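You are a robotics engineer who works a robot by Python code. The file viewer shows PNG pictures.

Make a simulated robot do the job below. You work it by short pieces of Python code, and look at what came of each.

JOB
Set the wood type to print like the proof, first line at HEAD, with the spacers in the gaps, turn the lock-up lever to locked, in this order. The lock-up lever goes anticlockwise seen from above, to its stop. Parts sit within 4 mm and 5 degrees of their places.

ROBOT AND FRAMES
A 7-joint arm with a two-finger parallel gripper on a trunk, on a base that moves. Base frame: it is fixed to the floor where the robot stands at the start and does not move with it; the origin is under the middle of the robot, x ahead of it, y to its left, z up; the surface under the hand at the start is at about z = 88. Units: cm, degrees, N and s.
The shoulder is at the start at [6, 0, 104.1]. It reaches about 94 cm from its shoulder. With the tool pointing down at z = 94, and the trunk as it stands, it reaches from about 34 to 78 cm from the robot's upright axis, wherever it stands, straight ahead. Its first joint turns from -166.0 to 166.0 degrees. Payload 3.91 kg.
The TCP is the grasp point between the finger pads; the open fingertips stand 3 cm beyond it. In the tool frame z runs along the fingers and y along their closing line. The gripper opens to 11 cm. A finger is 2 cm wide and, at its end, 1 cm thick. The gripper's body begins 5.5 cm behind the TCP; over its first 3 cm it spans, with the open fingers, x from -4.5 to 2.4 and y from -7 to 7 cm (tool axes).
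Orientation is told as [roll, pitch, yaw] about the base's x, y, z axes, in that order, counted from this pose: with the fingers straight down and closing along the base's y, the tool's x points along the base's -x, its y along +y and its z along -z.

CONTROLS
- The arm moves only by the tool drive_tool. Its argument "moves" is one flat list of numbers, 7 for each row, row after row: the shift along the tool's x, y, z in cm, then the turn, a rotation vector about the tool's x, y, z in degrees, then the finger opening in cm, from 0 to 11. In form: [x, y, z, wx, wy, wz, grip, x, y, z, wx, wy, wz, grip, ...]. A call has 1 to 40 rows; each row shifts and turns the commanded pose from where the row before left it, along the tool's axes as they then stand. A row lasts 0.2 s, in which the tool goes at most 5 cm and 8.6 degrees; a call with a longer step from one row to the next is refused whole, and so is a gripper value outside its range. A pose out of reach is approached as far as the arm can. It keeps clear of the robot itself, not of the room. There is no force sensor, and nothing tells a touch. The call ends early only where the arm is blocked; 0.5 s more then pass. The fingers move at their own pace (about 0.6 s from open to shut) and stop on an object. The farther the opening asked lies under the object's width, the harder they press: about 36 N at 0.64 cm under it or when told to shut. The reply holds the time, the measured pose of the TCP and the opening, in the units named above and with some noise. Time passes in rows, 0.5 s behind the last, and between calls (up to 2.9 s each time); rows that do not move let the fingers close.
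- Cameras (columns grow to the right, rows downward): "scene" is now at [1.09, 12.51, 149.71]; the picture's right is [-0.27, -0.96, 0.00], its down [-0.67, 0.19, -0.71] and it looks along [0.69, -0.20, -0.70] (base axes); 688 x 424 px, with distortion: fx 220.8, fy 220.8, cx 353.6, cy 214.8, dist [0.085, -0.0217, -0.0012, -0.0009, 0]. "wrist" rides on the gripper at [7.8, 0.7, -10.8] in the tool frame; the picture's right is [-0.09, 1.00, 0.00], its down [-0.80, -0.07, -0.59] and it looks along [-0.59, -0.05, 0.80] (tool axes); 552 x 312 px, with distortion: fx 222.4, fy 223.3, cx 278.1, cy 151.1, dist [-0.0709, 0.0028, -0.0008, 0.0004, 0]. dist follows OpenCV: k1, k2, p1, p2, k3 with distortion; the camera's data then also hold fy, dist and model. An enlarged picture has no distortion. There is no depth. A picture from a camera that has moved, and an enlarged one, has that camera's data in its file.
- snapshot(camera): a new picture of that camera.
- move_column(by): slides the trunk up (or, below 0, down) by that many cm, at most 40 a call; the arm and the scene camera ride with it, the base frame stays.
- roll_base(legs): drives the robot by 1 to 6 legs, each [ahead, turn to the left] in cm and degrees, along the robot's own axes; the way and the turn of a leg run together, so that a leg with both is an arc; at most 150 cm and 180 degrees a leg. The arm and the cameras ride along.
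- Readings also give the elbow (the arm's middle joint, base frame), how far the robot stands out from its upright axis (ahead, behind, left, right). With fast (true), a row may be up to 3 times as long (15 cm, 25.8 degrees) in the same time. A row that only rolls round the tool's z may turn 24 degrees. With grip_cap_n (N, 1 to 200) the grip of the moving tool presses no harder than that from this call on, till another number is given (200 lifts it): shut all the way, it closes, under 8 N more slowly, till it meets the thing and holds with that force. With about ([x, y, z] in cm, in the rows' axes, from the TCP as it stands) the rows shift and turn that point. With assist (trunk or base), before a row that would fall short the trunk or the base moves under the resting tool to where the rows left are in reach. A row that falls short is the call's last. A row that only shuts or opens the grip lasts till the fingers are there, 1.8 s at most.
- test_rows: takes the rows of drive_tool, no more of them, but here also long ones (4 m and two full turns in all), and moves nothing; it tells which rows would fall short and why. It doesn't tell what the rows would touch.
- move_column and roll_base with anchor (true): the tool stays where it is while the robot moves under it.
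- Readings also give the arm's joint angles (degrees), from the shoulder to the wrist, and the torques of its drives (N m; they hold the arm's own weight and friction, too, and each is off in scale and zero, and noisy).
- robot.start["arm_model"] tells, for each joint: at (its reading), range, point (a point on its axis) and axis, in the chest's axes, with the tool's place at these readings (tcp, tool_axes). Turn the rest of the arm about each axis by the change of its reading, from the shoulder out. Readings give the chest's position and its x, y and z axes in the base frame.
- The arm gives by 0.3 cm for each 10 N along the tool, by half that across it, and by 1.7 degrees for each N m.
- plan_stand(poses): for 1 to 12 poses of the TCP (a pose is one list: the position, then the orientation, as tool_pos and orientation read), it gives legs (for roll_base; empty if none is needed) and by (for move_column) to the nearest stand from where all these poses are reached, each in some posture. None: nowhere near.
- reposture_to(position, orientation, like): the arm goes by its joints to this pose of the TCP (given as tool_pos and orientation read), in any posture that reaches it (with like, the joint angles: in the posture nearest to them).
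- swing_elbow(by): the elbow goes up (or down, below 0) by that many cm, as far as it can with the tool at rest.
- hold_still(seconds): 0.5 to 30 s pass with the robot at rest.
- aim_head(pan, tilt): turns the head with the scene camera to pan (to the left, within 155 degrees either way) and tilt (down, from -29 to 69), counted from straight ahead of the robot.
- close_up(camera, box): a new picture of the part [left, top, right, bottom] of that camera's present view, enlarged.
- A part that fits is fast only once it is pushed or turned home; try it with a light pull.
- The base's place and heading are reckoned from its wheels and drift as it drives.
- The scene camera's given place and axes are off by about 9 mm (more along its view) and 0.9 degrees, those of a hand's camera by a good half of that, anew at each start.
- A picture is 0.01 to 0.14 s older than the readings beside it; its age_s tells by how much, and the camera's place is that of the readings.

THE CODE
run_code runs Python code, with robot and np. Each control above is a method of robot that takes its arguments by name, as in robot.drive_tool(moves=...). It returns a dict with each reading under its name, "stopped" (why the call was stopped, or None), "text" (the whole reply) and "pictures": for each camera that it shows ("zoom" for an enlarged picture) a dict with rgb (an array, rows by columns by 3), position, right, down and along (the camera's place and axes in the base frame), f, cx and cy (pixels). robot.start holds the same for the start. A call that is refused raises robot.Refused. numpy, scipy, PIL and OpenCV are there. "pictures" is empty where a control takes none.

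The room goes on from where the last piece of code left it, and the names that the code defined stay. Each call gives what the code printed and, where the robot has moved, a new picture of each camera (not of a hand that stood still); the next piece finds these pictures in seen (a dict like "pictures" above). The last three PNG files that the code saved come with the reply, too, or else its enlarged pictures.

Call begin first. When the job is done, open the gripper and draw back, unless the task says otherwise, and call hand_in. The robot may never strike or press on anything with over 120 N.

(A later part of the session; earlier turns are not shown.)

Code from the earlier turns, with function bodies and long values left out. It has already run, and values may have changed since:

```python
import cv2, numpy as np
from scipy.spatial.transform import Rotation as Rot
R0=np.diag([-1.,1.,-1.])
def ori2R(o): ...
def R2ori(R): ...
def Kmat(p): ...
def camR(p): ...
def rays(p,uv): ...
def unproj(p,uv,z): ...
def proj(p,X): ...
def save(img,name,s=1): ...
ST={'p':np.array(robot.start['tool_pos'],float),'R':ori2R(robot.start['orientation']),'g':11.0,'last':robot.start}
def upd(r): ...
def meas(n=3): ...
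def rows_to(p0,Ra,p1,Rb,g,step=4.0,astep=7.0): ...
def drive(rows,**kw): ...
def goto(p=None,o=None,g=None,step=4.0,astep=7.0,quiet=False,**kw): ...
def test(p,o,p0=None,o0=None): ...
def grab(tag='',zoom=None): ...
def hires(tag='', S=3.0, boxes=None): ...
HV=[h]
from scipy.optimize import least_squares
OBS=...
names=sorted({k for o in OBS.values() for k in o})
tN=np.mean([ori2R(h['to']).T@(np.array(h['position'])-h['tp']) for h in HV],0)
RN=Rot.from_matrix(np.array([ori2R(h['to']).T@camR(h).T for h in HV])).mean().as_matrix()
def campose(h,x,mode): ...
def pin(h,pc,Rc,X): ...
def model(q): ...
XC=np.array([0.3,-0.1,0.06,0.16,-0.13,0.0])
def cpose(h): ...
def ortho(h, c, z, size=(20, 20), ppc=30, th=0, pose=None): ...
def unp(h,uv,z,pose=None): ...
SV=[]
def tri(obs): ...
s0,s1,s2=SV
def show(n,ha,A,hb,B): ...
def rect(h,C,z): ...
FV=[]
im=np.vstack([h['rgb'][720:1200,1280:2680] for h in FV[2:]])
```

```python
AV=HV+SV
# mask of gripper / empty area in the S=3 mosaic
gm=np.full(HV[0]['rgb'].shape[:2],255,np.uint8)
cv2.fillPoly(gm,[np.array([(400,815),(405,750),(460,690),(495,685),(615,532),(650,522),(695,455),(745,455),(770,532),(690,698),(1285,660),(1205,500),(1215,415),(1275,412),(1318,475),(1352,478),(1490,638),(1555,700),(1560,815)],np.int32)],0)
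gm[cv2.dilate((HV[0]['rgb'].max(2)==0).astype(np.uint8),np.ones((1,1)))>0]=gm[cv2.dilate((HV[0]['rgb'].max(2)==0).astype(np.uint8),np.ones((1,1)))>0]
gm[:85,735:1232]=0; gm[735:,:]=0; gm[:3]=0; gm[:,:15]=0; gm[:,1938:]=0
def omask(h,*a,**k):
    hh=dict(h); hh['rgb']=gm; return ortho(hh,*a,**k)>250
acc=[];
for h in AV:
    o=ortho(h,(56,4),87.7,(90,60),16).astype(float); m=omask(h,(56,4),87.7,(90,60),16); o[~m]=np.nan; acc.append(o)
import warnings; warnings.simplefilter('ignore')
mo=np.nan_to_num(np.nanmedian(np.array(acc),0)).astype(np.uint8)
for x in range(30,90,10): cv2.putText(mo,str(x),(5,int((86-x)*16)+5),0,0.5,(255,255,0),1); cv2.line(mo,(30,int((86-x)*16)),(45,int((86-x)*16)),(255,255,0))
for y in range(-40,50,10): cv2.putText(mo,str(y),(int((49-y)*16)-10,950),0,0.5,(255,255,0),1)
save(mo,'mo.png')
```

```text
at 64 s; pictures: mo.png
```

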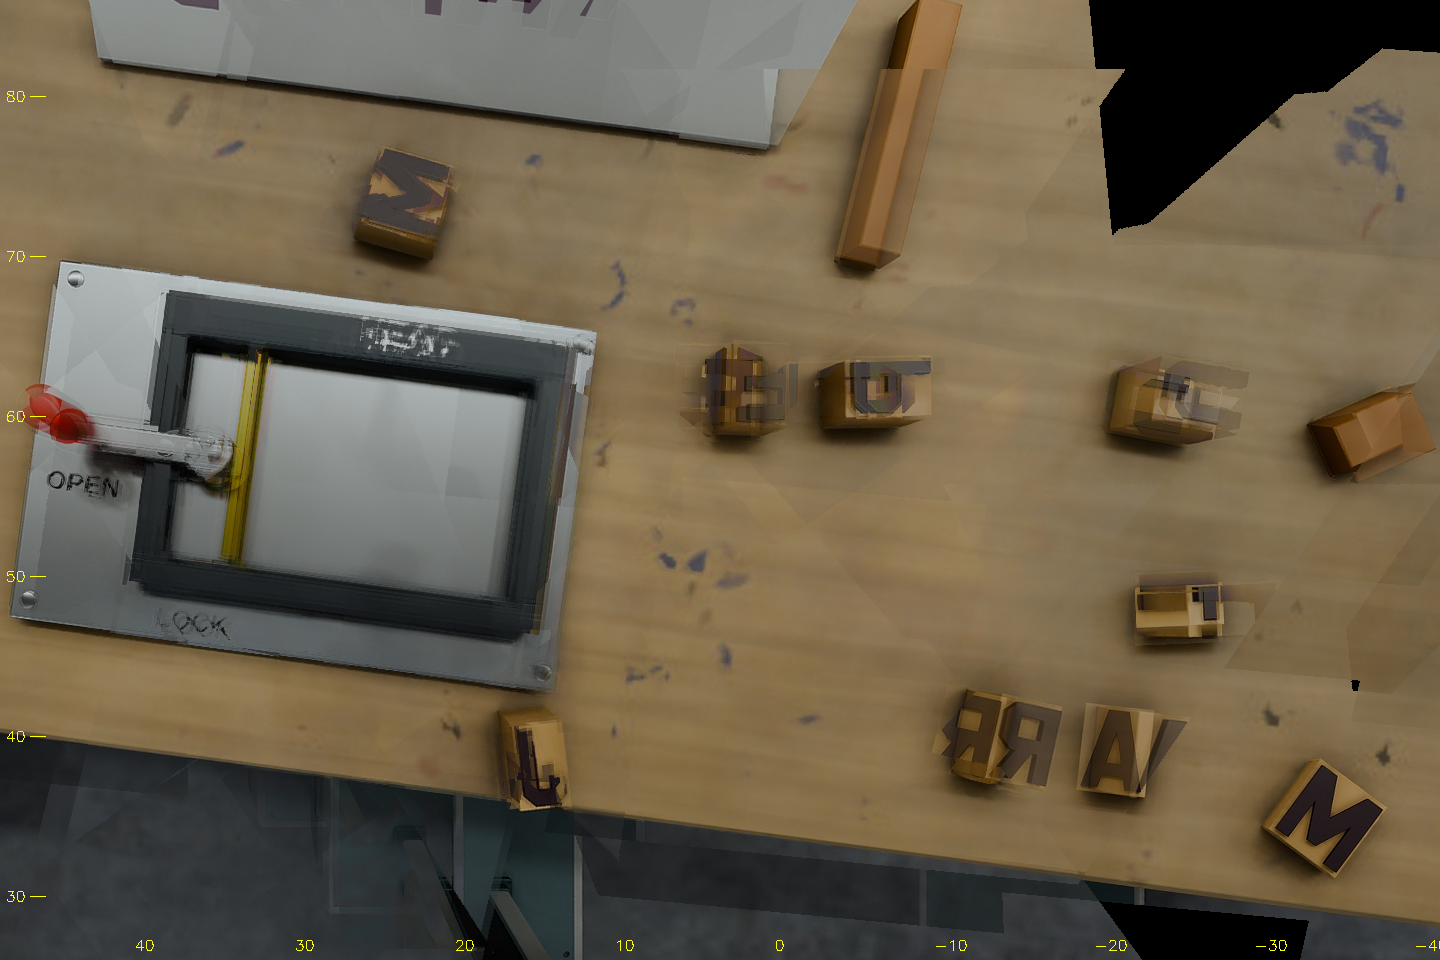

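```python
ZT=87.7
PT={'t1':(68.2,10.3,ZT,2.0),'t2':(66.7,6.1,ZT,1.3),'t3':(57.7,11.2,ZT,1.2),'t4':(50.9,6.0,ZT,2.2),'t5':(43.8,8.3,ZT,1.7),'t6':(45,3.4,ZT,1.2),'t7':(41,-1.8,ZT,1.2),'t8':(40.6,20.5,ZT,1.3),
't9':(76,15.4,ZT,1.2),'t10':(76.8,34.3,ZT,1.4),'t11':(41.2,-30.7,ZT,1.2),'t12':(38.8,-37.8,ZT,1.2),
'LOCK':(47.0,35.2,88.8,1.2),'LOCK2':(47.2,37.2,88.8,1.2),'OPEN':(55.6,43.8,88.8,1.3),'HE':(64.3,24.2,90.25,0.9),'AD':(64.05,22.3,90.25,0.9),
'P':(61.3,-3.6,90.05,1.2),'U':(60.5,-21.8,90.05,1.3),'E':(60.6,2.8,90.05,1.2),'M1':(72.5,23.9,90.1,1.7),'R':(40,-12.5,90.05,1.3),'A':(38.6,-20.8,90.05,1.3),'J':(38,16.3,90.05,1.0),'L':(48.4,-26,90.05,0.95)}
def match_all(PT,views,ppc=40,srch=0.9):
    ob={}
    for n,(x,y,z,hs) in PT.items():
        cand=[]
        for i,h in enumerate(views):
            pc,Rc=cpose(h)
            if ((np.array([x,y,z])-pc)@Rc)[2]<5: continue
            m=omask(h,(x,y),z,(2*hs+0.5,2*hs+0.5),10)
            if m.all():
                d=np.array([x,y,z])-pc; cand.append((np.linalg.norm(d)**2/abs(d[2]),i))
        if len(cand)<2: continue
        cand.sort(); ref=cand[0][1]
        def gr(im): 
            g=im.astype(np.float32).mean(2); return cv2.GaussianBlur(g,(0,0),1.2)
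        T=gr(ortho(views[ref],(x,y),z,(2*hs,2*hs),ppc)); o={}
        for _,i in cand:
            I=gr(ortho(views[i],(x,y),z,(2*hs+2*srch,2*hs+2*srch),ppc))
            c=cv2.matchTemplate(I,T,cv2.TM_CCOEFF_NORMED); a,b=np.unravel_index(c.argmax(),c.shape)
            if c.max()<0.85 or min(a,b)<1 or a>=c.shape[0]-1 or b>=c.shape[1]-1: continue
            da=(c[a-1,b]-c[a+1,b])/(2*(c[a-1,b]-2*c[a,b]+c[a+1,b])); db=(c[a,b-1]-c[a,b+1])/(2*(c[a,b-1]-2*c[a,b]+c[a,b+1]))
            # pixel of template centre in I
            ci=a+da+T.shape[0]/2; cj=b+db+T.shape[1]/2
            X=np.array([x+(I.shape[0]/2-ci)/ppc,y+(I.shape[1]/2-cj)/ppc,z])
            o[i]=pin(views[i],*cpose(views[i]),X)[0]
        if len(o)>=2: ob[n]=o
    return ob
OB=match_all(PT,AV); print({n:list(o) for n,o in OB.items()})
FO=[(11.03,-1,1,192,209),(11.03,-1,-1,241,345),(11.03,1,1,1168,128),(11.03,1,-1,1149,276),(6.97,-1,1,360,195),(6.97,-1,-1,399,332),(6.97,1,1,987,144),(3.98,-1,1,489,184),(3.98,-1,-1,518,323),(3.98,1,1,853,154),(1.5,-1,1,597,176),(1.5,1,1,744,163)]
def BA(mode,sp=0.1,sr=0.1,fing=True,freef=False):
    nm=list(OB); X0=np.array([PT[n][:3] for n in nm]); nv=len(AV)
    def res(x):
        X=x[12:12+3*len(nm)].reshape(-1,3); E=x[12+3*len(nm):].reshape(-1,6); out=[]; PO=[]
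        for i,h in enumerate(AV):
            pc,Rc=campose(h,x,mode); PO.append((pc+E[i,:3],Rot.from_rotvec(np.radians(E[i,3:])).as_matrix()@Rc))
        def pn(h,po,Xk):
            c=(Xk-po[0])@po[1]; return c[:2]/c[2]*h['f']*(1+x[6]/100)+[h['cx'],h['cy']]
        for k,n in enumerate(nm):
            for i,uv in OB[n].items(): out.append((pn(AV[i],PO[i],X[k])-uv)/0.4)
        npx=2*len(out)
        out+=[np.array([(X[k,2]-x[7])/0.01 for k,n in enumerate(nm) if n[0]=='t']),np.array([(X[k,2]-x[8])/0.02 for k,n in enumerate(nm) if n in('P','U','E','M1','R','A','J','L')])]
        if fing:
            po=(tN+RN@x[:3],RN@Rot.from_rotvec(np.radians(x[3:6])).as_matrix())
            for w,sy,sx,u,v in FO: out.append((pn(FV[0],po,np.array([sx*x[9],sy*(w/2+x[10]),x[11]]))-[u+1280,v+720])/1.5)
        out+=[(E[:,:3]/sp).ravel(),(E[:,3:]/sr).ravel(),x[:3]/0.4,x[3:6]/0.4,[x[6]/(1 if freef else 0.001),(x[9]-1)/0.1,x[10]/0.1,(x[11]-3)/0.1]]
        res.npx=npx; res.PO=PO
        return np.concatenate(out)
    s=least_squares(res,np.r_[XC,0,ZT,90,1,0,3,X0.ravel(),np.zeros(6*nv)],x_scale='jac',loss='soft_l1',f_scale=2,max_nfev=30)
    res(s.x)
    print(mode,'cost %.1f'%s.cost,'px %.2f'%(0.4*np.sqrt(np.mean(s.fun[:res.npx]**2))),s.x[:12])
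    return s,nm,res.PO
for mode in ('cam','tool'):
    for ff in (False,True):
        s,nm,PO=BA(mode,freef=ff)
    print(s.x[12+3*len(nm):].reshape(-1,6))
    print({n:np.round(X,2).tolist() for n,X in zip(nm,s.x[12:12+3*len(nm)].reshape(-1,3)) if n[0]!='t'})
```

```text
{'t1': [5, 9], 't2': [8, 5, 9], 't3': [8, 5, 2, 1, 9, 10], 't4': [4, 0, 10, 9], 't5': [4, 0, 10], 't6': [0, 4, 10], 't7': [10, 0, 4], 't8': [7, 0, 6, 1], 't9': [7, 6, 3], 't10': [2, 8], 'LOCK': [3, 2, 1, 0, 5], 'LOCK2': [3, 2, 0], 'OPEN': [4, 0], 'HE': [7, 4, 6, 2, 1, 5, 0], 'AD': [7, 4, 6, 2, 5, 1, 0], 'P': [8, 9], 'U': [9, 8], 'E': [8, 9], 'M1': [3, 2, 6, 1, 5], 'L': [9, 10]}
cam cost 16.9 px 0.11 [ 0.27 -0.18 -0.06 -0.01 -0.11  0.11  0.   87.93 90.07  0.97  0.1   3.03]
cam cost 16.9 px 0.11 [ 0.27 -0.19 -0.07 -0.01 -0.11  0.11  0.07 87.92 90.07  0.97  0.1   3.04]
[[-0.02 -0.04  0.03  0.    0.   -0.02]
 [ 0.03  0.02 -0.04  0.03  0.01  0.01]
 [ 0.05  0.07 -0.08  0.02 -0.02  0.1 ]
 [ 0.12 -0.04  0.02 -0.07 -0.06 -0.03]
 [-0.1  -0.06  0.01 -0.04  0.03 -0.03]
 [-0.04  0.04  0.09  0.02  0.05  0.03]
 [-0.02  0.02 -0.03  0.01 -0.02 -0.  ]
 [ 0.    0.05 -0.04  0.02 -0.01 -0.01]
 [-0.07 -0.1   0.01  0.03  0.06  0.01]
 [-0.02  0.08  0.09 -0.03  0.01 -0.03]
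 [ 0.07 -0.05 -0.06 -0.05 -0.06  0.01]]
{'LOCK': [47.23, 35.32, 89.2], 'LOCK2': [47.43, 37.29, 89.2], 'OPEN': [55.47, 43.81, 88.93], 'HE': [64.15, 24.13, 90.55], 'AD': [63.9, 22.24, 90.54], 'P': [61.19, -3.68, 90.05], 'U': [60.47, -21.73, 90.07], 'E': [60.5, 2.74, 90.06], 'M1': [72.57, 23.91, 90.08], 'L': [48.33, -25.91, 90.07]}
tool cost 17.2 px 0.11 [ 0.27 -0.15 -0.11 -0.05 -0.1   0.13  0.   88.02 90.18  0.97  0.1   2.96]
tool cost 16.3 px 0.10 [ 0.27 -0.18 -0.17 -0.1  -0.1   0.13  0.45 87.96 90.13  0.97  0.1   2.99]
[[-0.07  0.03  0.05  0.07  0.   -0.06]
 [ 0.07 -0.06 -0.13 -0.02 -0.02 -0.02]
 [-0.09  0.01  0.08 -0.01  0.05  0.05]
 [ 0.05  0.02 -0.14  0.01 -0.   -0.01]
 [-0.02  0.03  0.1  -0.05  0.04  0.03]
 [ 0.    0.   -0.05 -0.01  0.05  0.01]
 [-0.05 -0.01  0.05 -0.    0.01  0.  ]
 [ 0.03  0.04  0.04  0.02 -0.03 -0.04]
 [ 0.04 -0.13  0.03  0.05 -0.02  0.05]
 [ 0.04  0.1  -0.01 -0.04 -0.02  0.02]
 [-0.01 -0.02 -0.03  0.02 -0.01 -0.06]]
{'LOCK': [47.38, 35.24, 89.19], 'LOCK2': [47.58, 37.21, 89.19], 'OPEN': [55.57, 43.61, 89.16], 'HE': [64.29, 24.05, 90.57], 'AD': [64.03, 22.16, 90.56], 'P': [61.32, -3.71, 90.12], 'U': [60.6, -21.73, 90.14], 'E': [60.63, 2.69, 90.12], 'M1': [72.69, 23.84, 90.14], 'L': [48.46, -25.9, 90.13]}
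at 64 s; pictures: none, as the robot has not moved
```

```python
sa,nm,POa=BA('cam'); POa=list(POa)
sb,nm,POb=BA('tool'); POb=list(POb)
XC=(sa.x[:6]+sb.x[:6])/2; print(XC)
_cp=cpose
def cpose_raw(h):
    pc,Rc=campose(h,XC,'cam'); pt,Rt=campose(h,XC,'tool')
    return (pc+pt)/2,Rot.from_matrix(np.array([Rc,Rt])).mean().as_matrix()
def cpose(h): return h['pose'] if 'pose' in h else cpose_raw(h)
for h,a,b in zip(AV,POa,POb):
    h['pose']=((a[0]+b[0])/2,Rot.from_matrix(np.array([a[1],b[1]])).mean().as_matrix())
    print(h['pose'][0]-cpose_raw(h)[0], Rot.from_matrix(h['pose'][1]@cpose_raw(h)[1].T).as_rotvec(degrees=True))
for n in names:
    X,e=tri([(HV[i],o[n]) for i,o in OBS.items() if n in o]); print(n,X,round(e,2))
ims=[ortho(HV[i],(56.8,27),90.56,(27,20),36,th=-7.5) for i in (4,7,3,0)]
save(np.vstack([np.hstack(ims[:2]),np.hstack(ims[2:])]),'o.png')
```

```text
cam cost 16.9 px 0.11 [ 0.27 -0.18 -0.06 -0.01 -0.11  0.11  0.   87.93 90.07  0.97  0.1   3.03]
tool cost 17.2 px 0.11 [ 0.27 -0.15 -0.11 -0.05 -0.1   0.13  0.   88.02 90.18  0.97  0.1   2.96]
[ 0.27 -0.17 -0.08 -0.03 -0.11  0.12]
[-0.04 -0.01  0.03] [ 0.04  0.   -0.04]
[ 0.05 -0.03 -0.09] [ 0.01 -0.01 -0.  ]
[-0.03  0.03 -0.01] [-0.    0.02  0.07]
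[ 0.08 -0.02 -0.05] [-0.03 -0.03 -0.03]
[-0.05 -0.01  0.06] [-0.04  0.04  0.01]
[-0.01  0.03  0.  ] [0.01 0.05 0.02]
[-0.04  0.02  0.01] [ 0.01 -0.01  0.01]
[0.01 0.05 0.01] [ 0.02 -0.02 -0.02]
[-0.01 -0.12  0.02] [0.04 0.02 0.02]
[0.01 0.08 0.04] [-0.04 -0.   -0.01]
[ 0.03 -0.04 -0.05] [-0.02 -0.03 -0.03]
fA [46.72 16.56 90.42] 0.05
fB [49.85 39.83 90.42] 0.02
fC [63.55 14.28 90.35] 0.03
fD [66.71 37.59 90.32] 0.04
pA [43.32 15.21 89.27] 0.06
pB [47.65 47.7  89.01] 0.04
pC [64.91 12.16 89.07] 0.08
pv [57.48 35.24 91.43] 0.04
sA [44.47 15.82 89.22] 0.04
sB [48.57 46.26 89.5 ] 0.01
sC [64.04 13.17 89.2 ] 0.06
at 64 s; pictures: o.png
```

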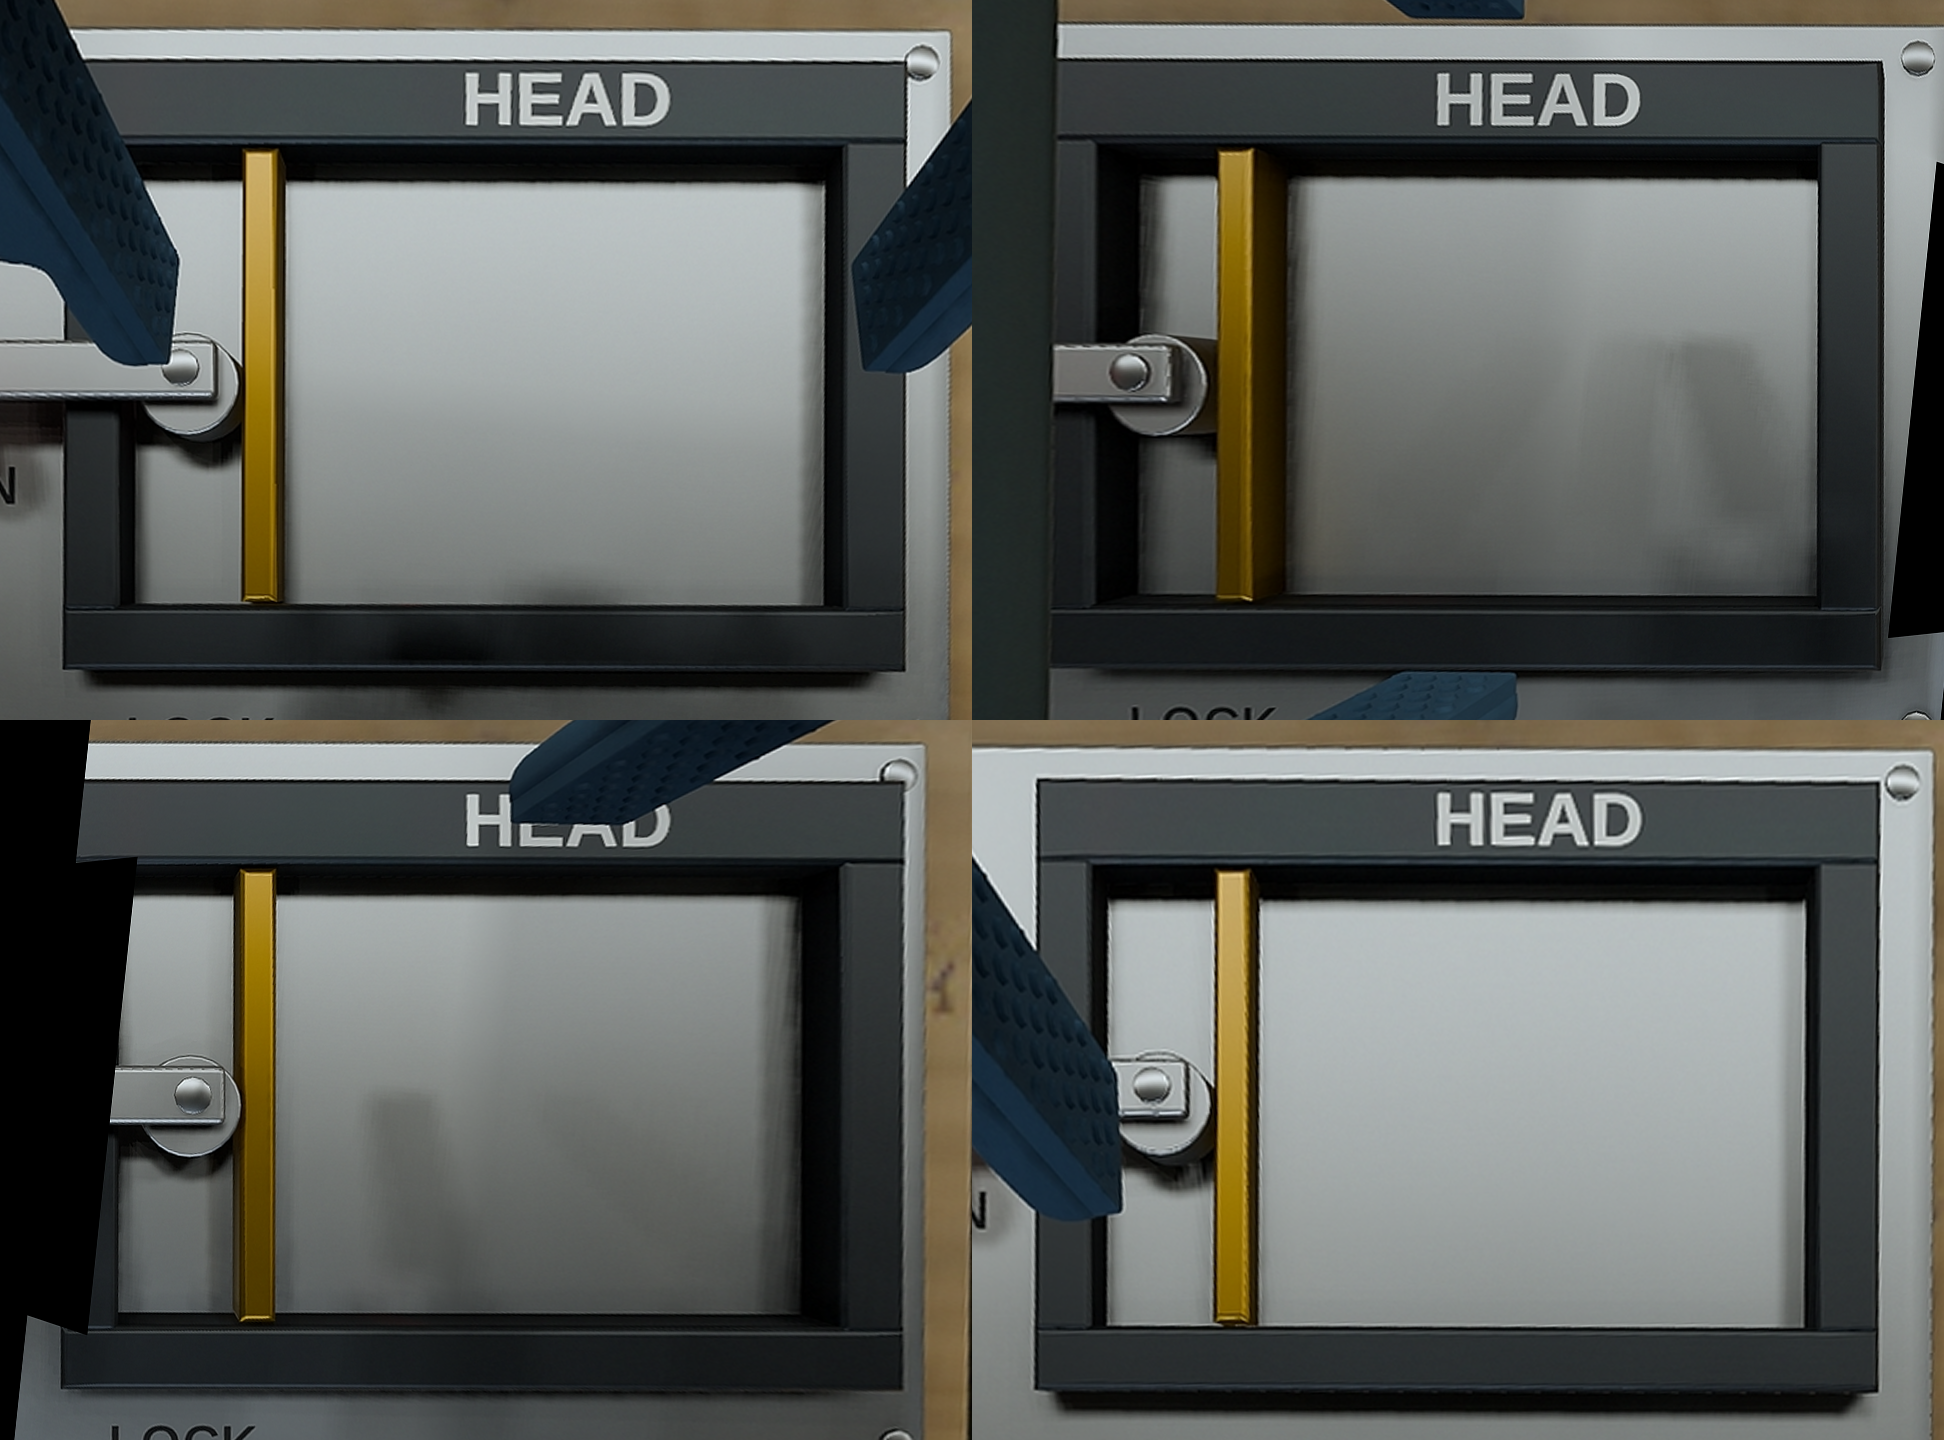

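```python
show('P',s0,[(887,201),(1020,185),(1027,287),(902,301)],s1,[(1464,434),(1593,425),(1577,506),(1455,516)])
show('U',s0,[(426,215),(557,230),(571,331),(445,318)],s1,[(1037,447),(1157,457),(1142,540),(1031,529)])
show('L',s1,[(961,134),(1100,114),(1105,211),(973,229)],s2,[(927,525),(1040,513),(1046,578),(939,589)])
show('Q',s0,[(115,251),(197,185),(268,272),(192,334)],s1,[(740,470),(829,419),(872,486),(781,534)])
show('Qb',s0,[(237,188),(308,272)],s1,[(836,411),(879,481)])
show('Rg',s0,[(956,450),(1010,458)],HV[5],[(300,258),(347,297)])
TH=-7.6
def w2c(X,O=None):
    O=CO if O is None else O
    d=np.atleast_2d(X)[:,:2]-O; c,s_=np.cos(np.radians(TH)),np.sin(np.radians(TH))
    return np.c_[d[:,0]*c+d[:,1]*s_,-d[:,0]*s_+d[:,1]*c]
def c2w(u,v):
    c,s_=np.cos(np.radians(TH)),np.sin(np.radians(TH))
    return CO+np.array([c*u-s_*v,s_*u+c*v])
CO=np.array([56.8,27.]); CO=c2w((360-143)/36,(486-843)/36); print(CO)
def bright(im,g=0.55): return (255*(im/255.)**g).astype(np.uint8)
def cview(h,u,v,z,size,ppc,grid=1.0,g=0.6,pose=None):
    im=bright(ortho(h,c2w(u,v),z,size,ppc,th=TH,pose=pose),g).copy(); Hp,Wp=im.shape[:2]
    if grid:
        for uu in np.arange(np.ceil((u-size[1]/2)/grid),(u+size[1]/2)/grid)*grid:
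            for vv in np.arange(np.ceil((v-size[0]/2)/grid),(v+size[0]/2)/grid)*grid:
                x,y=int(round(Wp/2-(vv-v)*ppc)),int(round(Hp/2-(uu-u)*ppc))
                cv2.drawMarker(im,(x,y),(255,0,0) if abs(uu)<1e-6 or abs(vv)<1e-6 else (0,255,0),cv2.MARKER_CROSS,5,1)
    return im
rowsim=[]
for (u,v) in ((0,0),(-12.8,0),(0,15.7),(-12.8,15.7)):
    rowsim.append(np.hstack([cview(HV[i],u,v,90.5,(3,3),100) for i in (0,2,3,4,6,7)]))
save(np.vstack(rowsim),'o.png')
```

```text
P [[59.16, -7.12, 89.81], [59.14, -2.05, 90.03], [62.67, -2.02, 90.15], [62.76, -7.02, 89.98]] [0.04 0.01 0.05 0.03] sides [5.08 3.53 5.   3.61]
U [[58.12, -25.1, 89.88], [59.03, -20.03, 90.0], [62.75, -20.68, 90.01], [61.81, -25.63, 90.09]] [0.05 0.03 0.01 0.  ] sides [5.15 3.77 5.04 3.73]
L [[46.33, -27.18, 89.98], [46.18, -22.1, 89.99], [49.34, -22.01, 90.01], [49.5, -27.03, 89.99]] [0.   0.01 0.   0.02] sides [5.09 3.16 5.03 3.18]
Q [[58.15, -38.3, 89.72], [56.23, -33.97, 89.53], [59.42, -32.59, 89.57], [61.42, -37.23, 89.36]] [0.02 0.05 0.03 0.04] sides [4.74 3.47 5.06 3.45]
Qb [[56.14, -34.01, 87.99], [59.49, -32.52, 88.04]] [0.05 0.09] sides [3.67 3.67]
Rg [[69.0, -5.55, 89.7], [69.57, -3.24, 89.57]] [0.01 0.02] sides [2.38 2.38]
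[61.46 16.37]
at 64 s; pictures: o.png
```

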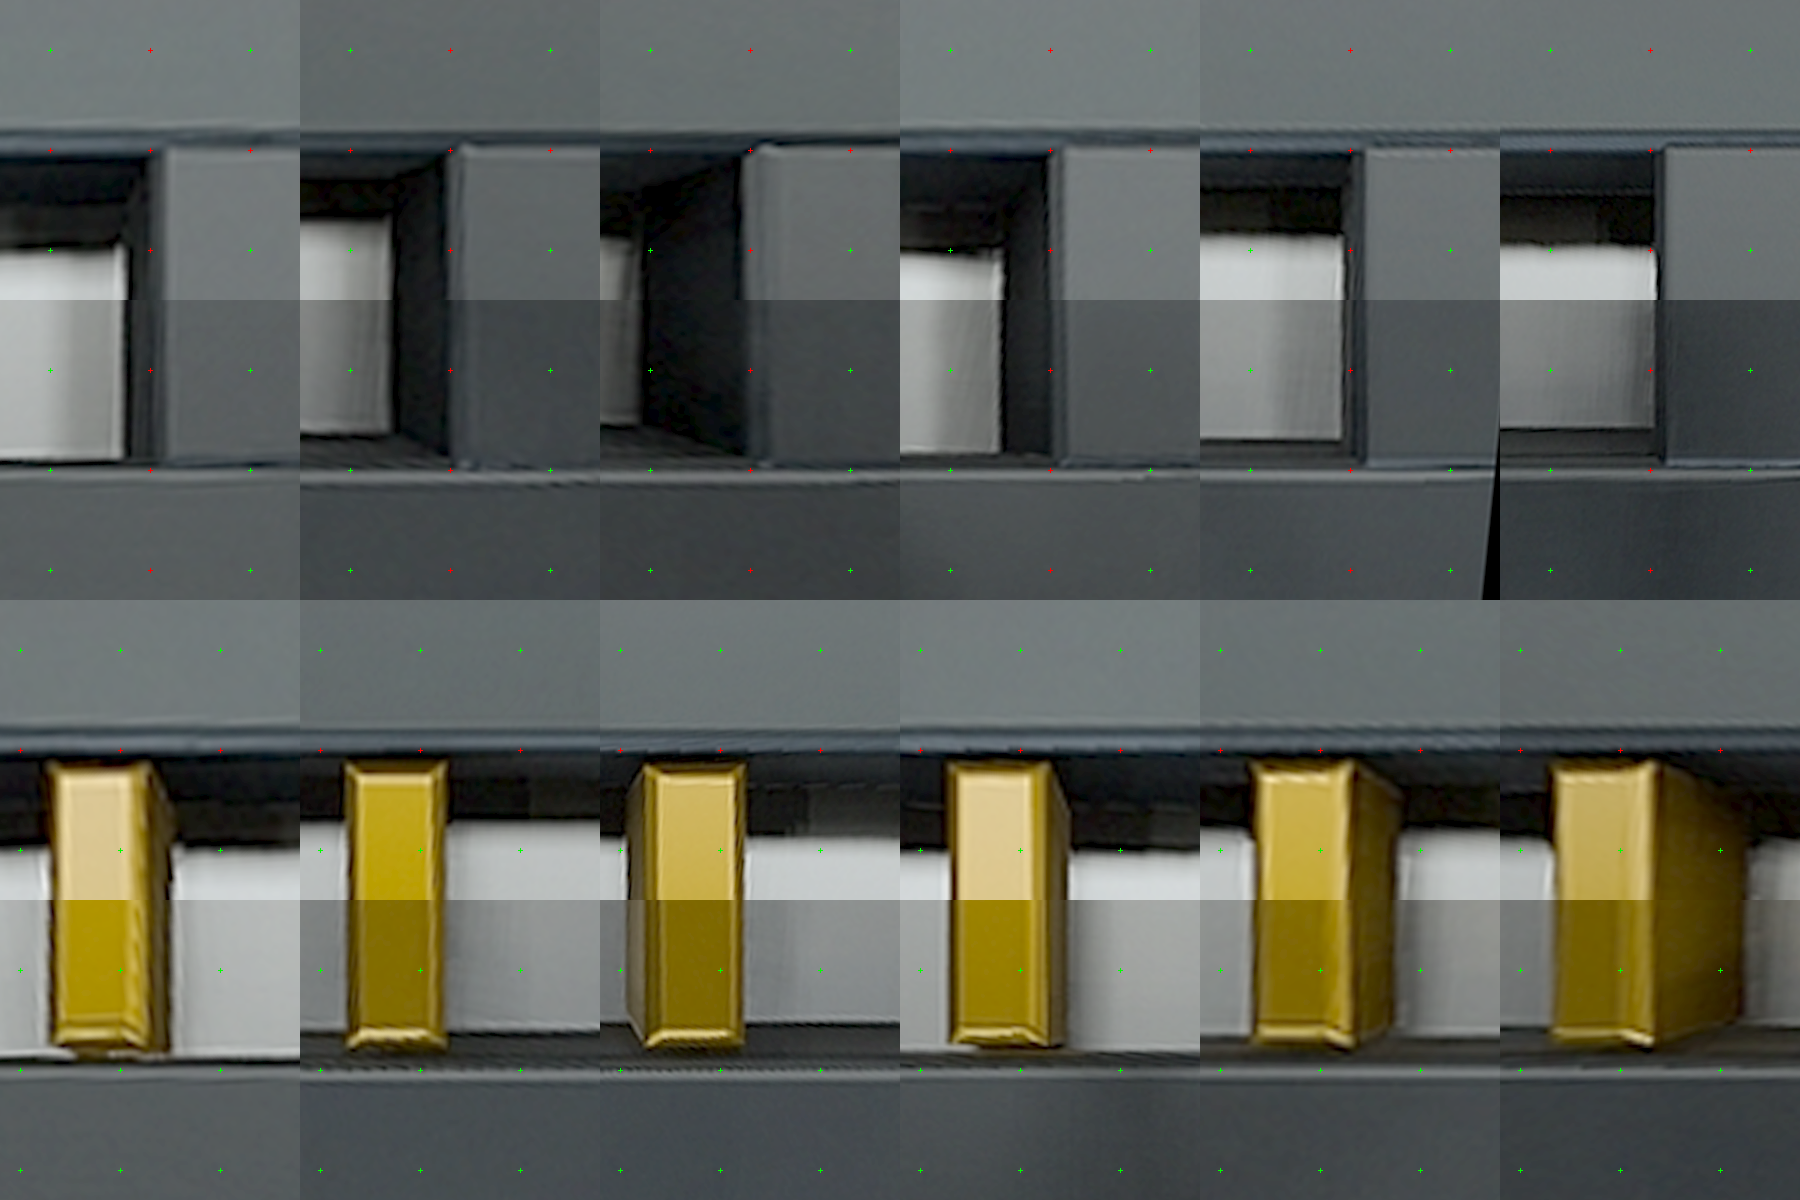

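```python
CO=c2w(0.02,0.02); print(CO)
ZTAB=87.98; ZBED=89.18; ZFR=90.55; UL=12.92; VL=15.7
tC=tN+RN@XC[:3]; RC=RN@Rot.from_rotvec(np.radians(XC[3:6])).as_matrix()
def tool_from(h):
    pc,Rc=cpose(h); R=Rc@RC.T; return pc-R@tC,R
def now():
    s=robot.snapshot(camera='wrist'); h=dict(s['pictures']['wrist']); r=robot.hold_still(seconds=0.5); ST['last']=r
    h['tp']=np.array(r['tool_pos']);h['to']=np.array(r['orientation'])
    return tool_from(h)
def fine(p,o,n=3,tol=0.04,atol=0.2,g=None,axes=(1,1,1),verbose=True):
    p=np.array(p,float); Rg=ori2R(o)
    for i in range(n+1):
        robot.hold_still(seconds=0.5)
        q,R=now(); e=(p-q)*axes; dR=Rg@R.T; ea=Rot.from_matrix(dR).as_rotvec(degrees=True)
        if verbose: print('  fine',i,'err',e,'ang',ea)
        if (np.abs(e).max()<tol and np.abs(ea).max()<atol) or i==n: break
        assert np.abs(e).max()<1.0
        goto(ST['p']+e,dR@ST['R'],g=g,quiet=True)
    return q,R
print('card',tri([(HV[2],(1672,163)),(HV[6],(508,566))]),tri([(HV[2],(1958,87)),(HV[6],(343,648))]))
print(w2c(tri([(HV[2],(1958,87)),(HV[6],(343,648))])[0]))
test([72.5,23.9,92.4],[0,0,-16]); test([76.6,-6,92.0],[0,0,-13.8]); test([35,-33,92.4],[0,0,55]); test([39.3,16.5,92.4],[0,0,98])
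PIECE={'P':dict(c=(60.95,-4.53),phi=91,w=3.55),'L':dict(c=(47.85,-24.6),phi=92,w=3.15),'U':dict(c=(60.42,-22.87),phi=-99.6,w=3.75),'M1':dict(c=(72.6,23.85),phi=74,w=4.8),
'J':dict(c=(39.4,16.45),phi=8,w=3.0),'A':dict(c=(39.0,-20.8),phi=-6.4,w=3.9),'M2':dict(c=(35,-33),phi=-35,w=4.8)}
goto([60.95,-4.53,97],[0,0,1],g=7.0)
fine([60.95,-4.53,97],[0,0,1])
CB=[[x,y,x+138,y+78] for y in (10,70,130) for x in (145,270)]
def look(S=4): return hires(S=S,boxes=CB)
def oview(h,c,th,z,size=(9,9),ppc=80,boxes=(),g=0.8,pose=None):
    im=bright(ortho(h,c,z,size,ppc,th=th,pose=pose),g).copy(); Hp,Wp=im.shape[:2]
    cs,sn=np.cos(np.radians(th)),np.sin(np.radians(th))
    for (bc,bphi,bl,bw) in boxes:
        a=np.array([np.cos(np.radians(bphi)),np.sin(np.radians(bphi))]); b=np.array([-a[1],a[0]])
        for s1,s2 in ((1,1),(1,-1),(-1,-1),(-1,1)):
            X=np.array(bc)+s1*a*bl/2+s2*b*bw/2
            for e in (-s1*a*0.6,-s2*b*0.6):
                P=[]
                for Y in (X,X+e):
                    d=Y-np.array(c); P.append((int(16*(Wp/2-(-d[0]*sn+d[1]*cs)*ppc)),int(16*(Hp/2-(d[0]*cs+d[1]*sn)*ppc))))
                cv2.line(im,P[0],P[1],(0,255,255),1,cv2.LINE_AA,4)
    return im
h=look(); pc_=PIECE['P']
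save(oview(h,pc_['c'],pc_['phi'],90.0,(7,8),100,[(pc_['c'],pc_['phi'],5.0,pc_['w'])]),'o.png')
```

```text
[61.49 16.39]
card (array([81.24, 29.37, 93.86]), np.float64(0.5184862737715455)) (array([85.98, 30.  , 98.07]), np.float64(0.013559656486765421))
[[22.48 16.73]]
every row is in reach
every row is in reach
every row is in reach
every row is in reach
cmd [60.95 -4.53 97.  ] [0. 0. 1.] | got [60.89, -4.22, 96.97] [0.1, 0.0, 0.9] w 7.01 t 65.7
  fine 0 err [ 0.13 -0.34  0.14] ang [-0.06  0.08  0.11]
  fine 1 err [ 0.01  0.11 -0.1 ] ang [-0.04  0.13  0.1 ]
  fine 2 err [-0.18 -0.02 -0.02] ang [-0.13 -0.36  0.13]
  fine 3 err [ 0.04  0.19 -0.06] ang [ 0.1   0.11 -0.36]
at 72 s; pictures: scene, wrist, o.png
```

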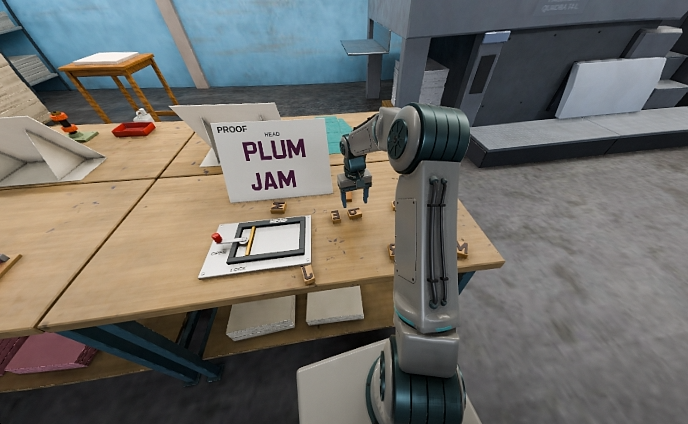

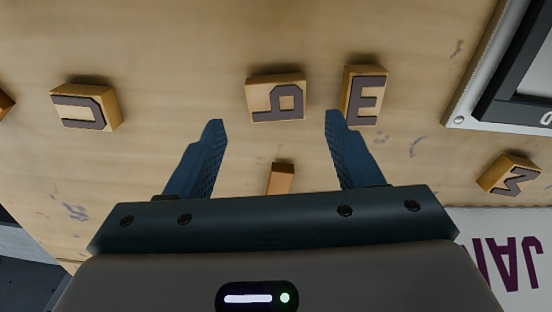

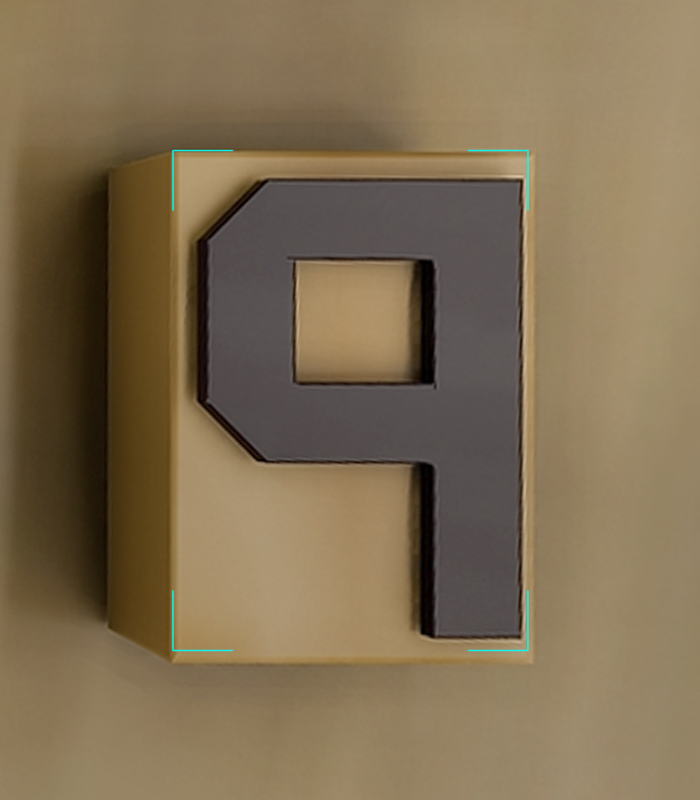

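```python
def one(box,S=None):
    r0=robot.hold_still(seconds=0.5); ST['last']=r0
    z=dict(robot.close_up(camera='wrist',box=box)['pictures']['zoom'])
    z['tp']=np.array(r0['tool_pos']); z['to']=np.array(r0['orientation']); z['w']=r0['width']; z['ja']=r0['joint angles']; z['tq']=r0['joint torques']
    return z
def gr(im,s=1.2): return cv2.GaussianBlur(im.astype(np.float32).mean(2),(0,0),s)
def shift(T,I,ppc):
    c=cv2.matchTemplate(I,T,cv2.TM_CCOEFF_NORMED); a,b=np.unravel_index(c.argmax(),c.shape)
    a=min(max(a,1),c.shape[0]-2);b=min(max(b,1),c.shape[1]-2)
    da=(c[a-1,b]-c[a+1,b])/(2*(c[a-1,b]-2*c[a,b]+c[a+1,b])); db=(c[a,b-1]-c[a,b+1])/(2*(c[a,b-1]-2*c[a,b]+c[a,b+1]))
    return np.array([(I.shape[0]/2-(a+da+T.shape[0]/2))/ppc,(I.shape[1]/2-(b+db+T.shape[1]/2))/ppc]),c.max()
T=gr(ortho(h,pc_['c'],90.15,(5,3.5),60))
base=ST['p'].copy()
for d in [(0,0,0),(0,0,0),(0.1,0,0),(0.2,0,0),(0.3,0,0),(0.3,0.1,0),(0.3,0.2,0),(0.3,0.3,0),(0.2,0.2,0),(0.1,0.1,0),(0,0,0),(0,0,-0.5),(0,0,-1),(0,0,-0.5),(0,0,0)]:
    goto(base+d,quiet=True); robot.hold_still(seconds=1.0); z=one([207,60,345,138])
    sh,c=shift(T,gr(ortho(z,pc_['c'],90.15,(6.4,4.9),60)),60)
    q,R=tool_from(z); pcam,Rcam=campose(z,XC,'cam'); qc=pcam-(Rcam@RC.T)@tC
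    print(np.array(d),'tool',z['tp']-base-d,z['to'],'cam',qc-base-d,'vis',q[:2]-sh-base[:2]-d[:2],'sh',sh)
```

```text
[0 0 0] tool [-0.01  0.12 -0.02] [-0.1 -0.1  1.3] cam [0.01 0.01 0.1 ] vis [-0.    0.06] sh [0. 0.]
[0 0 0] tool [-0.01  0.12 -0.02] [-0.1 -0.1  1.3] cam [0.01 0.01 0.1 ] vis [-0.    0.06] sh [0. 0.]
[0.1 0.  0. ] tool [-0.01  0.05 -0.06] [-0.1 -0.1  1.3] cam [-0.06  0.1  -0.05] vis [0.04 0.04] sh [-0.08  0.04]
[0.2 0.  0. ] tool [0.04 0.04 0.  ] [-0.1 -0.1  1.3] cam [ 0.06  0.03 -0.05] vis [0.02 0.02] sh [0.03 0.02]
[0.3 0.  0. ] tool [0.06 0.07 0.06] [-0.1 -0.1  1.3] cam [-0.01  0.1  -0.04] vis [ 0.01 -0.01] sh [0.02 0.09]
[0.3 0.1 0. ] tool [-0.03 -0.02 -0.06] [-0.1 -0.1  1.3] cam [-0.17  0.01 -0.16] vis [0.   0.02] sh [-0.1  -0.03]
[0.3 0.2 0. ] tool [-0.06 -0.    0.12] [-0.1 -0.1  1.3] cam [-0.18  0.01 -0.  ] vis [-0.12 -0.05] sh [0.01 0.05]
[0.3 0.3 0. ] tool [-0.02 -0.14 -0.01] [-0.1 -0.1  1.3] cam [-0.24  0.03 -0.05] vis [-0.04 -0.02] sh [-0.09 -0.04]
[0.2 0.2 0. ] tool [-0.05 -0.03  0.12] [-0.1 -0.1  1.3] cam [-0.16 -0.03  0.03] vis [-0.11  0.02] sh [ 0.01 -0.05]
[0.1 0.1 0. ] tool [-0.1  -0.03  0.03] [-0.1 -0.1  1.3] cam [-0.12  0.02 -0.02] vis [-0.12 -0.03] sh [0.01 0.03]
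[0 0 0] tool [0.01 0.04 0.01] [-0.1 -0.1  1.3] cam [-0.15  0.07 -0.01] vis [-0.04 -0.02] sh [-0.03  0.08]
[ 0.   0.  -0.5] tool [-0.05  0.1  -0.07] [-0.1 -0.1  1.3] cam [-0.14  0.12  0.  ] vis [-0.07  0.02] sh [-0.02  0.09]
[ 0  0 -1] tool [ 0.03 -0.03  0.03] [-0.1 -0.1  1.3] cam [-0.14  0.03  0.17] vis [-0.01 -0.01] sh [-0.05  0.01]
[ 0.   0.  -0.5] tool [-0.04  0.06  0.  ] [-0.1 -0.1  1.3] cam [-0.09  0.06  0.03] vis [ 0.   -0.01] sh [-0.07  0.07]
[0 0 0] tool [-0.04 -0.02  0.1 ] [-0.1 -0.1  1.3] cam [-0.17 -0.03  0.07] vis [-0.12  0.02] sh [ 0.02 -0.04]
at 102 s; pictures: scene, wrist, 263_zoom.png, 267_zoom.png, 271_zoom.png
```

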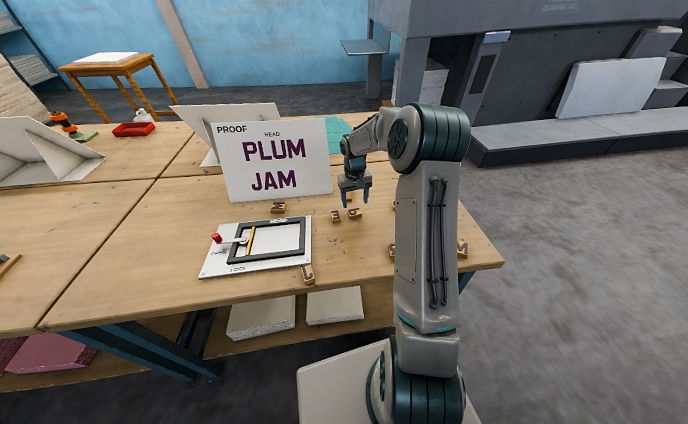

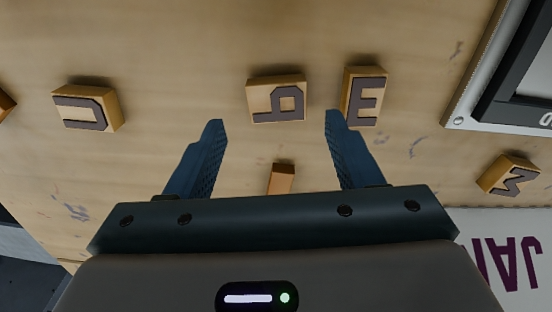

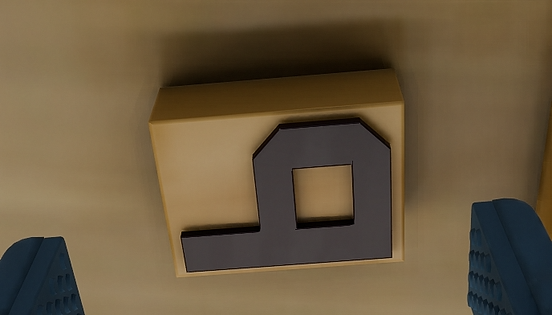

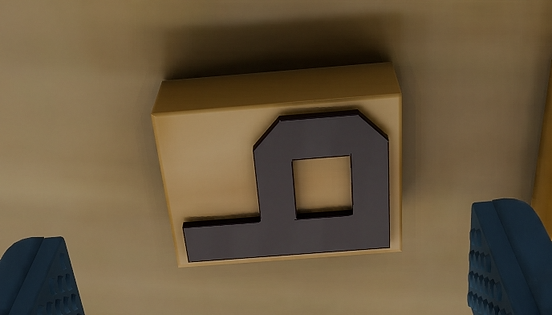

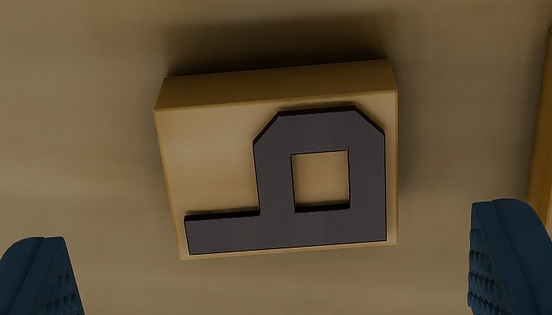

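```python
print(ST['p'],R2ori(ST['R']))
def rel(d,g=None,step=1.0,settle=0.5,**kw):
    r=goto(ST['p']+np.array(d,float),g=g,step=step,quiet=True,**kw)
    if settle: ST['last']=robot.hold_still(seconds=settle)
    return r
def setg(g,**kw):
    ST['g']=g; r=drive([[0,0,0,0,0,0,g]],**kw); r=robot.hold_still(seconds=0.5); ST['last']=r; print('width',r['width']); return r['width']
def descend(p,step=1.0,n=3):
    # straight down to p in n stages; the offset between command and readings is averaged on the way
    p=np.array(p,float); offs=[]
    q,R=now(); offs.append(q-ST['p']); z0=q[2]
    for k in range(1,n+1):
        off=np.average(offs,0,weights=np.arange(1,len(offs)+1))
        zz=p[2]+(z0-p[2])*((n-k)/n)**2
        goto(np.r_[p[:2],zz]-off,step=step,quiet=True); robot.hold_still(seconds=0.5)
        q,R=now(); offs.append(q-ST['p'])
    off=np.average(offs,0,weights=np.arange(1,len(offs)+1))
    print('descend: est',ST['p']+off,'last',q,'ori',R2ori(R),'off',off); return ST['p']+off
PIECE['P'].update(c=(60.985,-4.60),w=3.6)
setg(6.4)
descend([60.985,-4.60,92.38])
setg(0,grip_cap_n=18)
robot.hold_still(seconds=1.0)
hg=look(); q,R=tool_from(hg); print(q,R2ori(R),hg['w'])
im1=oview(hg,q[:2],R2ori(R)[2]+90,89.98,(7,8),100,[(q[:2],R2ori(R)[2]+90,5.0,3.6)])
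rel([0,0,3]); rel([0,0,3],step=3)
def tview(h,zt,L,W,size=(7,8),ppc=100,c=(0,0),a=0):
    # straightened view in the tool frame (tool taken as upright at yaw 0, TCP at the origin); zt: height of the plane over the TCP
    pose=(R0@tC,R0@RC)
    return oview(h,(0,0),90,zt,size,ppc,[(c,90+a,L,W)],pose=pose)
h2=look(); print(h2['w'])
save(np.hstack([im1,tview(h2,-2.4,5.0,3.6)]),'o.png')
```

```text
[60.91 -4.78 97.02] [-0.23 -0.16  1.33]
width 6.42
descend: est [60.96 -4.61 92.36] last [60.93 -4.63 92.32] ori [-0.07 -0.12  1.33] off [-0.06  0.14  0.  ]
width 4.99
[60.95 -4.61 92.3 ] [-0.06 -0.13  1.34] 4.99
4.99
at 117 s; pictures: scene, wrist, o.png
```

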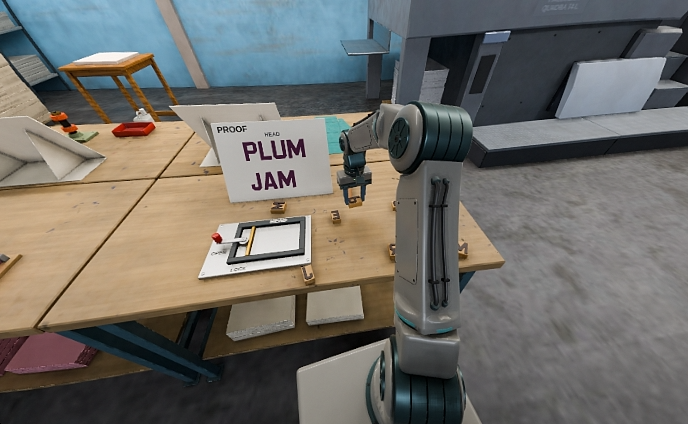

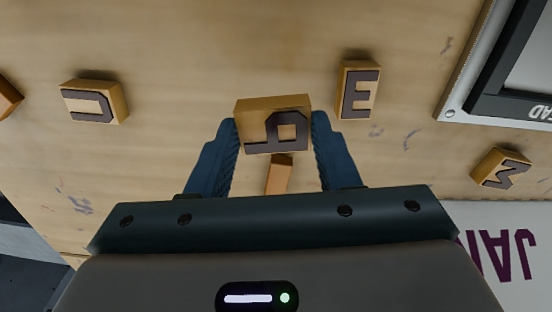

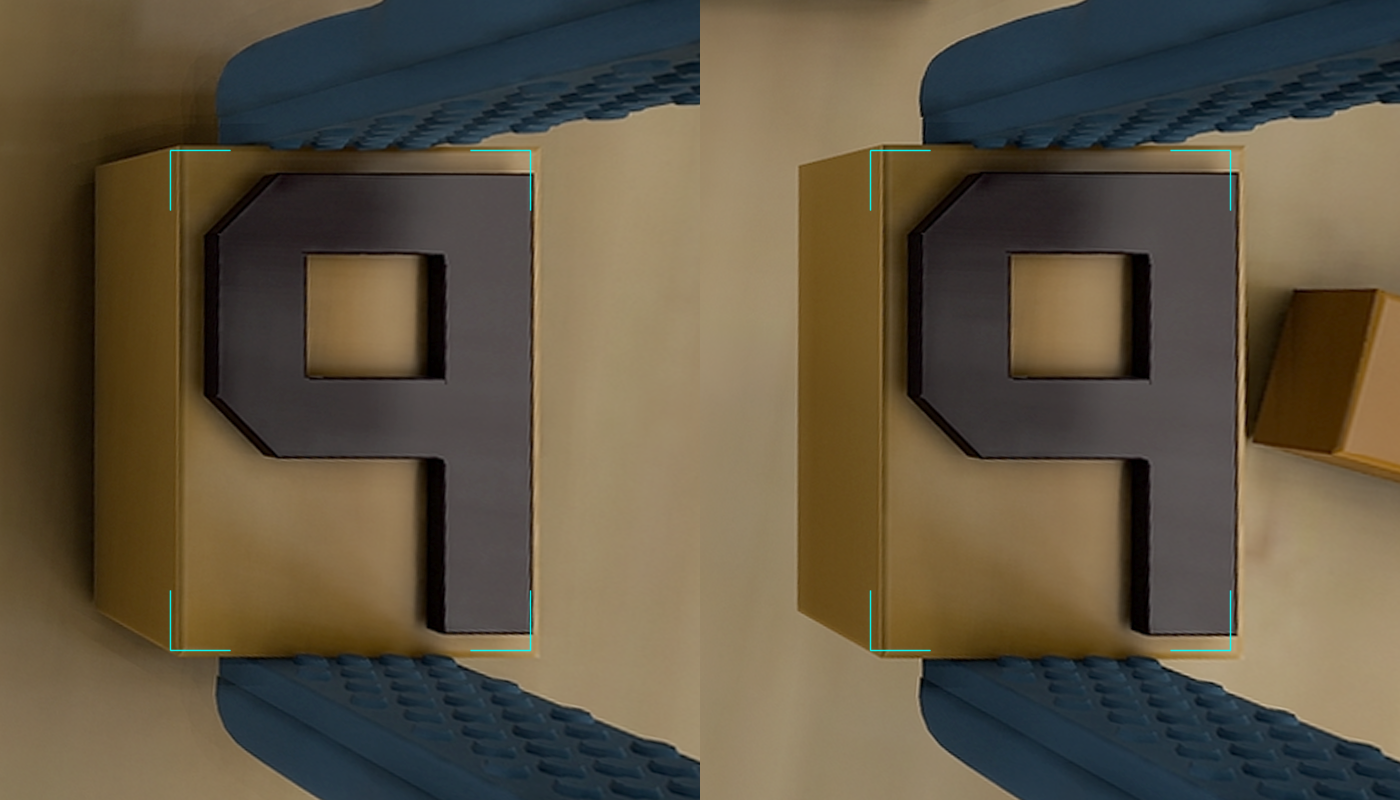

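```python
LT=5.08
def place_tcp(u,v,psi,offx):
    d=np.array([np.cos(np.radians(psi)),np.sin(np.radians(psi))])
    return c2w(u,v)-offx*d
rel([0,0,2],step=3)
xy=place_tcp(-3.0,2.3,TH-90,0.11)
goto([xy[0],xy[1],100],[0,0,TH-90],step=3,astep=6)
robot.hold_still(seconds=1.0)
descend([xy[0],xy[1],95.6],n=2)
WB=[[x,y,x+138,y+78] for y in (0,65,130) for x in (85,210,335)]
def lookw(S=4): return hires(S=S,boxes=WB)
def cbox(u,v,L,W,a=0): return (c2w(u,v),TH+a,L,W)
CH=cbox(-UL/2,VL/2,UL,VL)
def cv_(h,u,v,z,size=(10,10),ppc=80,boxes=(),g=0.65): return oview(h,c2w(u,v),TH,z,size,ppc,[CH]+list(boxes),g=g)
h=lookw(); q,R=tool_from(h); print(q,w2c(q),R2ori(R),h['w'])
save(np.hstack([cv_(h,-3.5,4,ZFR-0.05,(12,12),70),cv_(h,-3.5,4,q[2]-2.35,(12,12),70,[cbox(-3.0,2.3,LT,3.6)])]),'o.png')
```

```text
cmd [ 58.83  19.18 100.  ] [  0.    0.  -97.6] | got [58.81, 19.26, 100.12] [-0.3, -0.2, -97.8] w 1.01 t 121.8
descend: est [58.85 19.22 95.64] last [58.87 19.27 95.67] ori [ -0.24  -0.13 -97.8 ] off [-0.02  0.04  0.  ]
[58.87 19.27 95.67] [[-2.97  2.51]] [ -0.24  -0.12 -97.8 ] 0.0
at 128 s; pictures: scene, wrist, o.png
```

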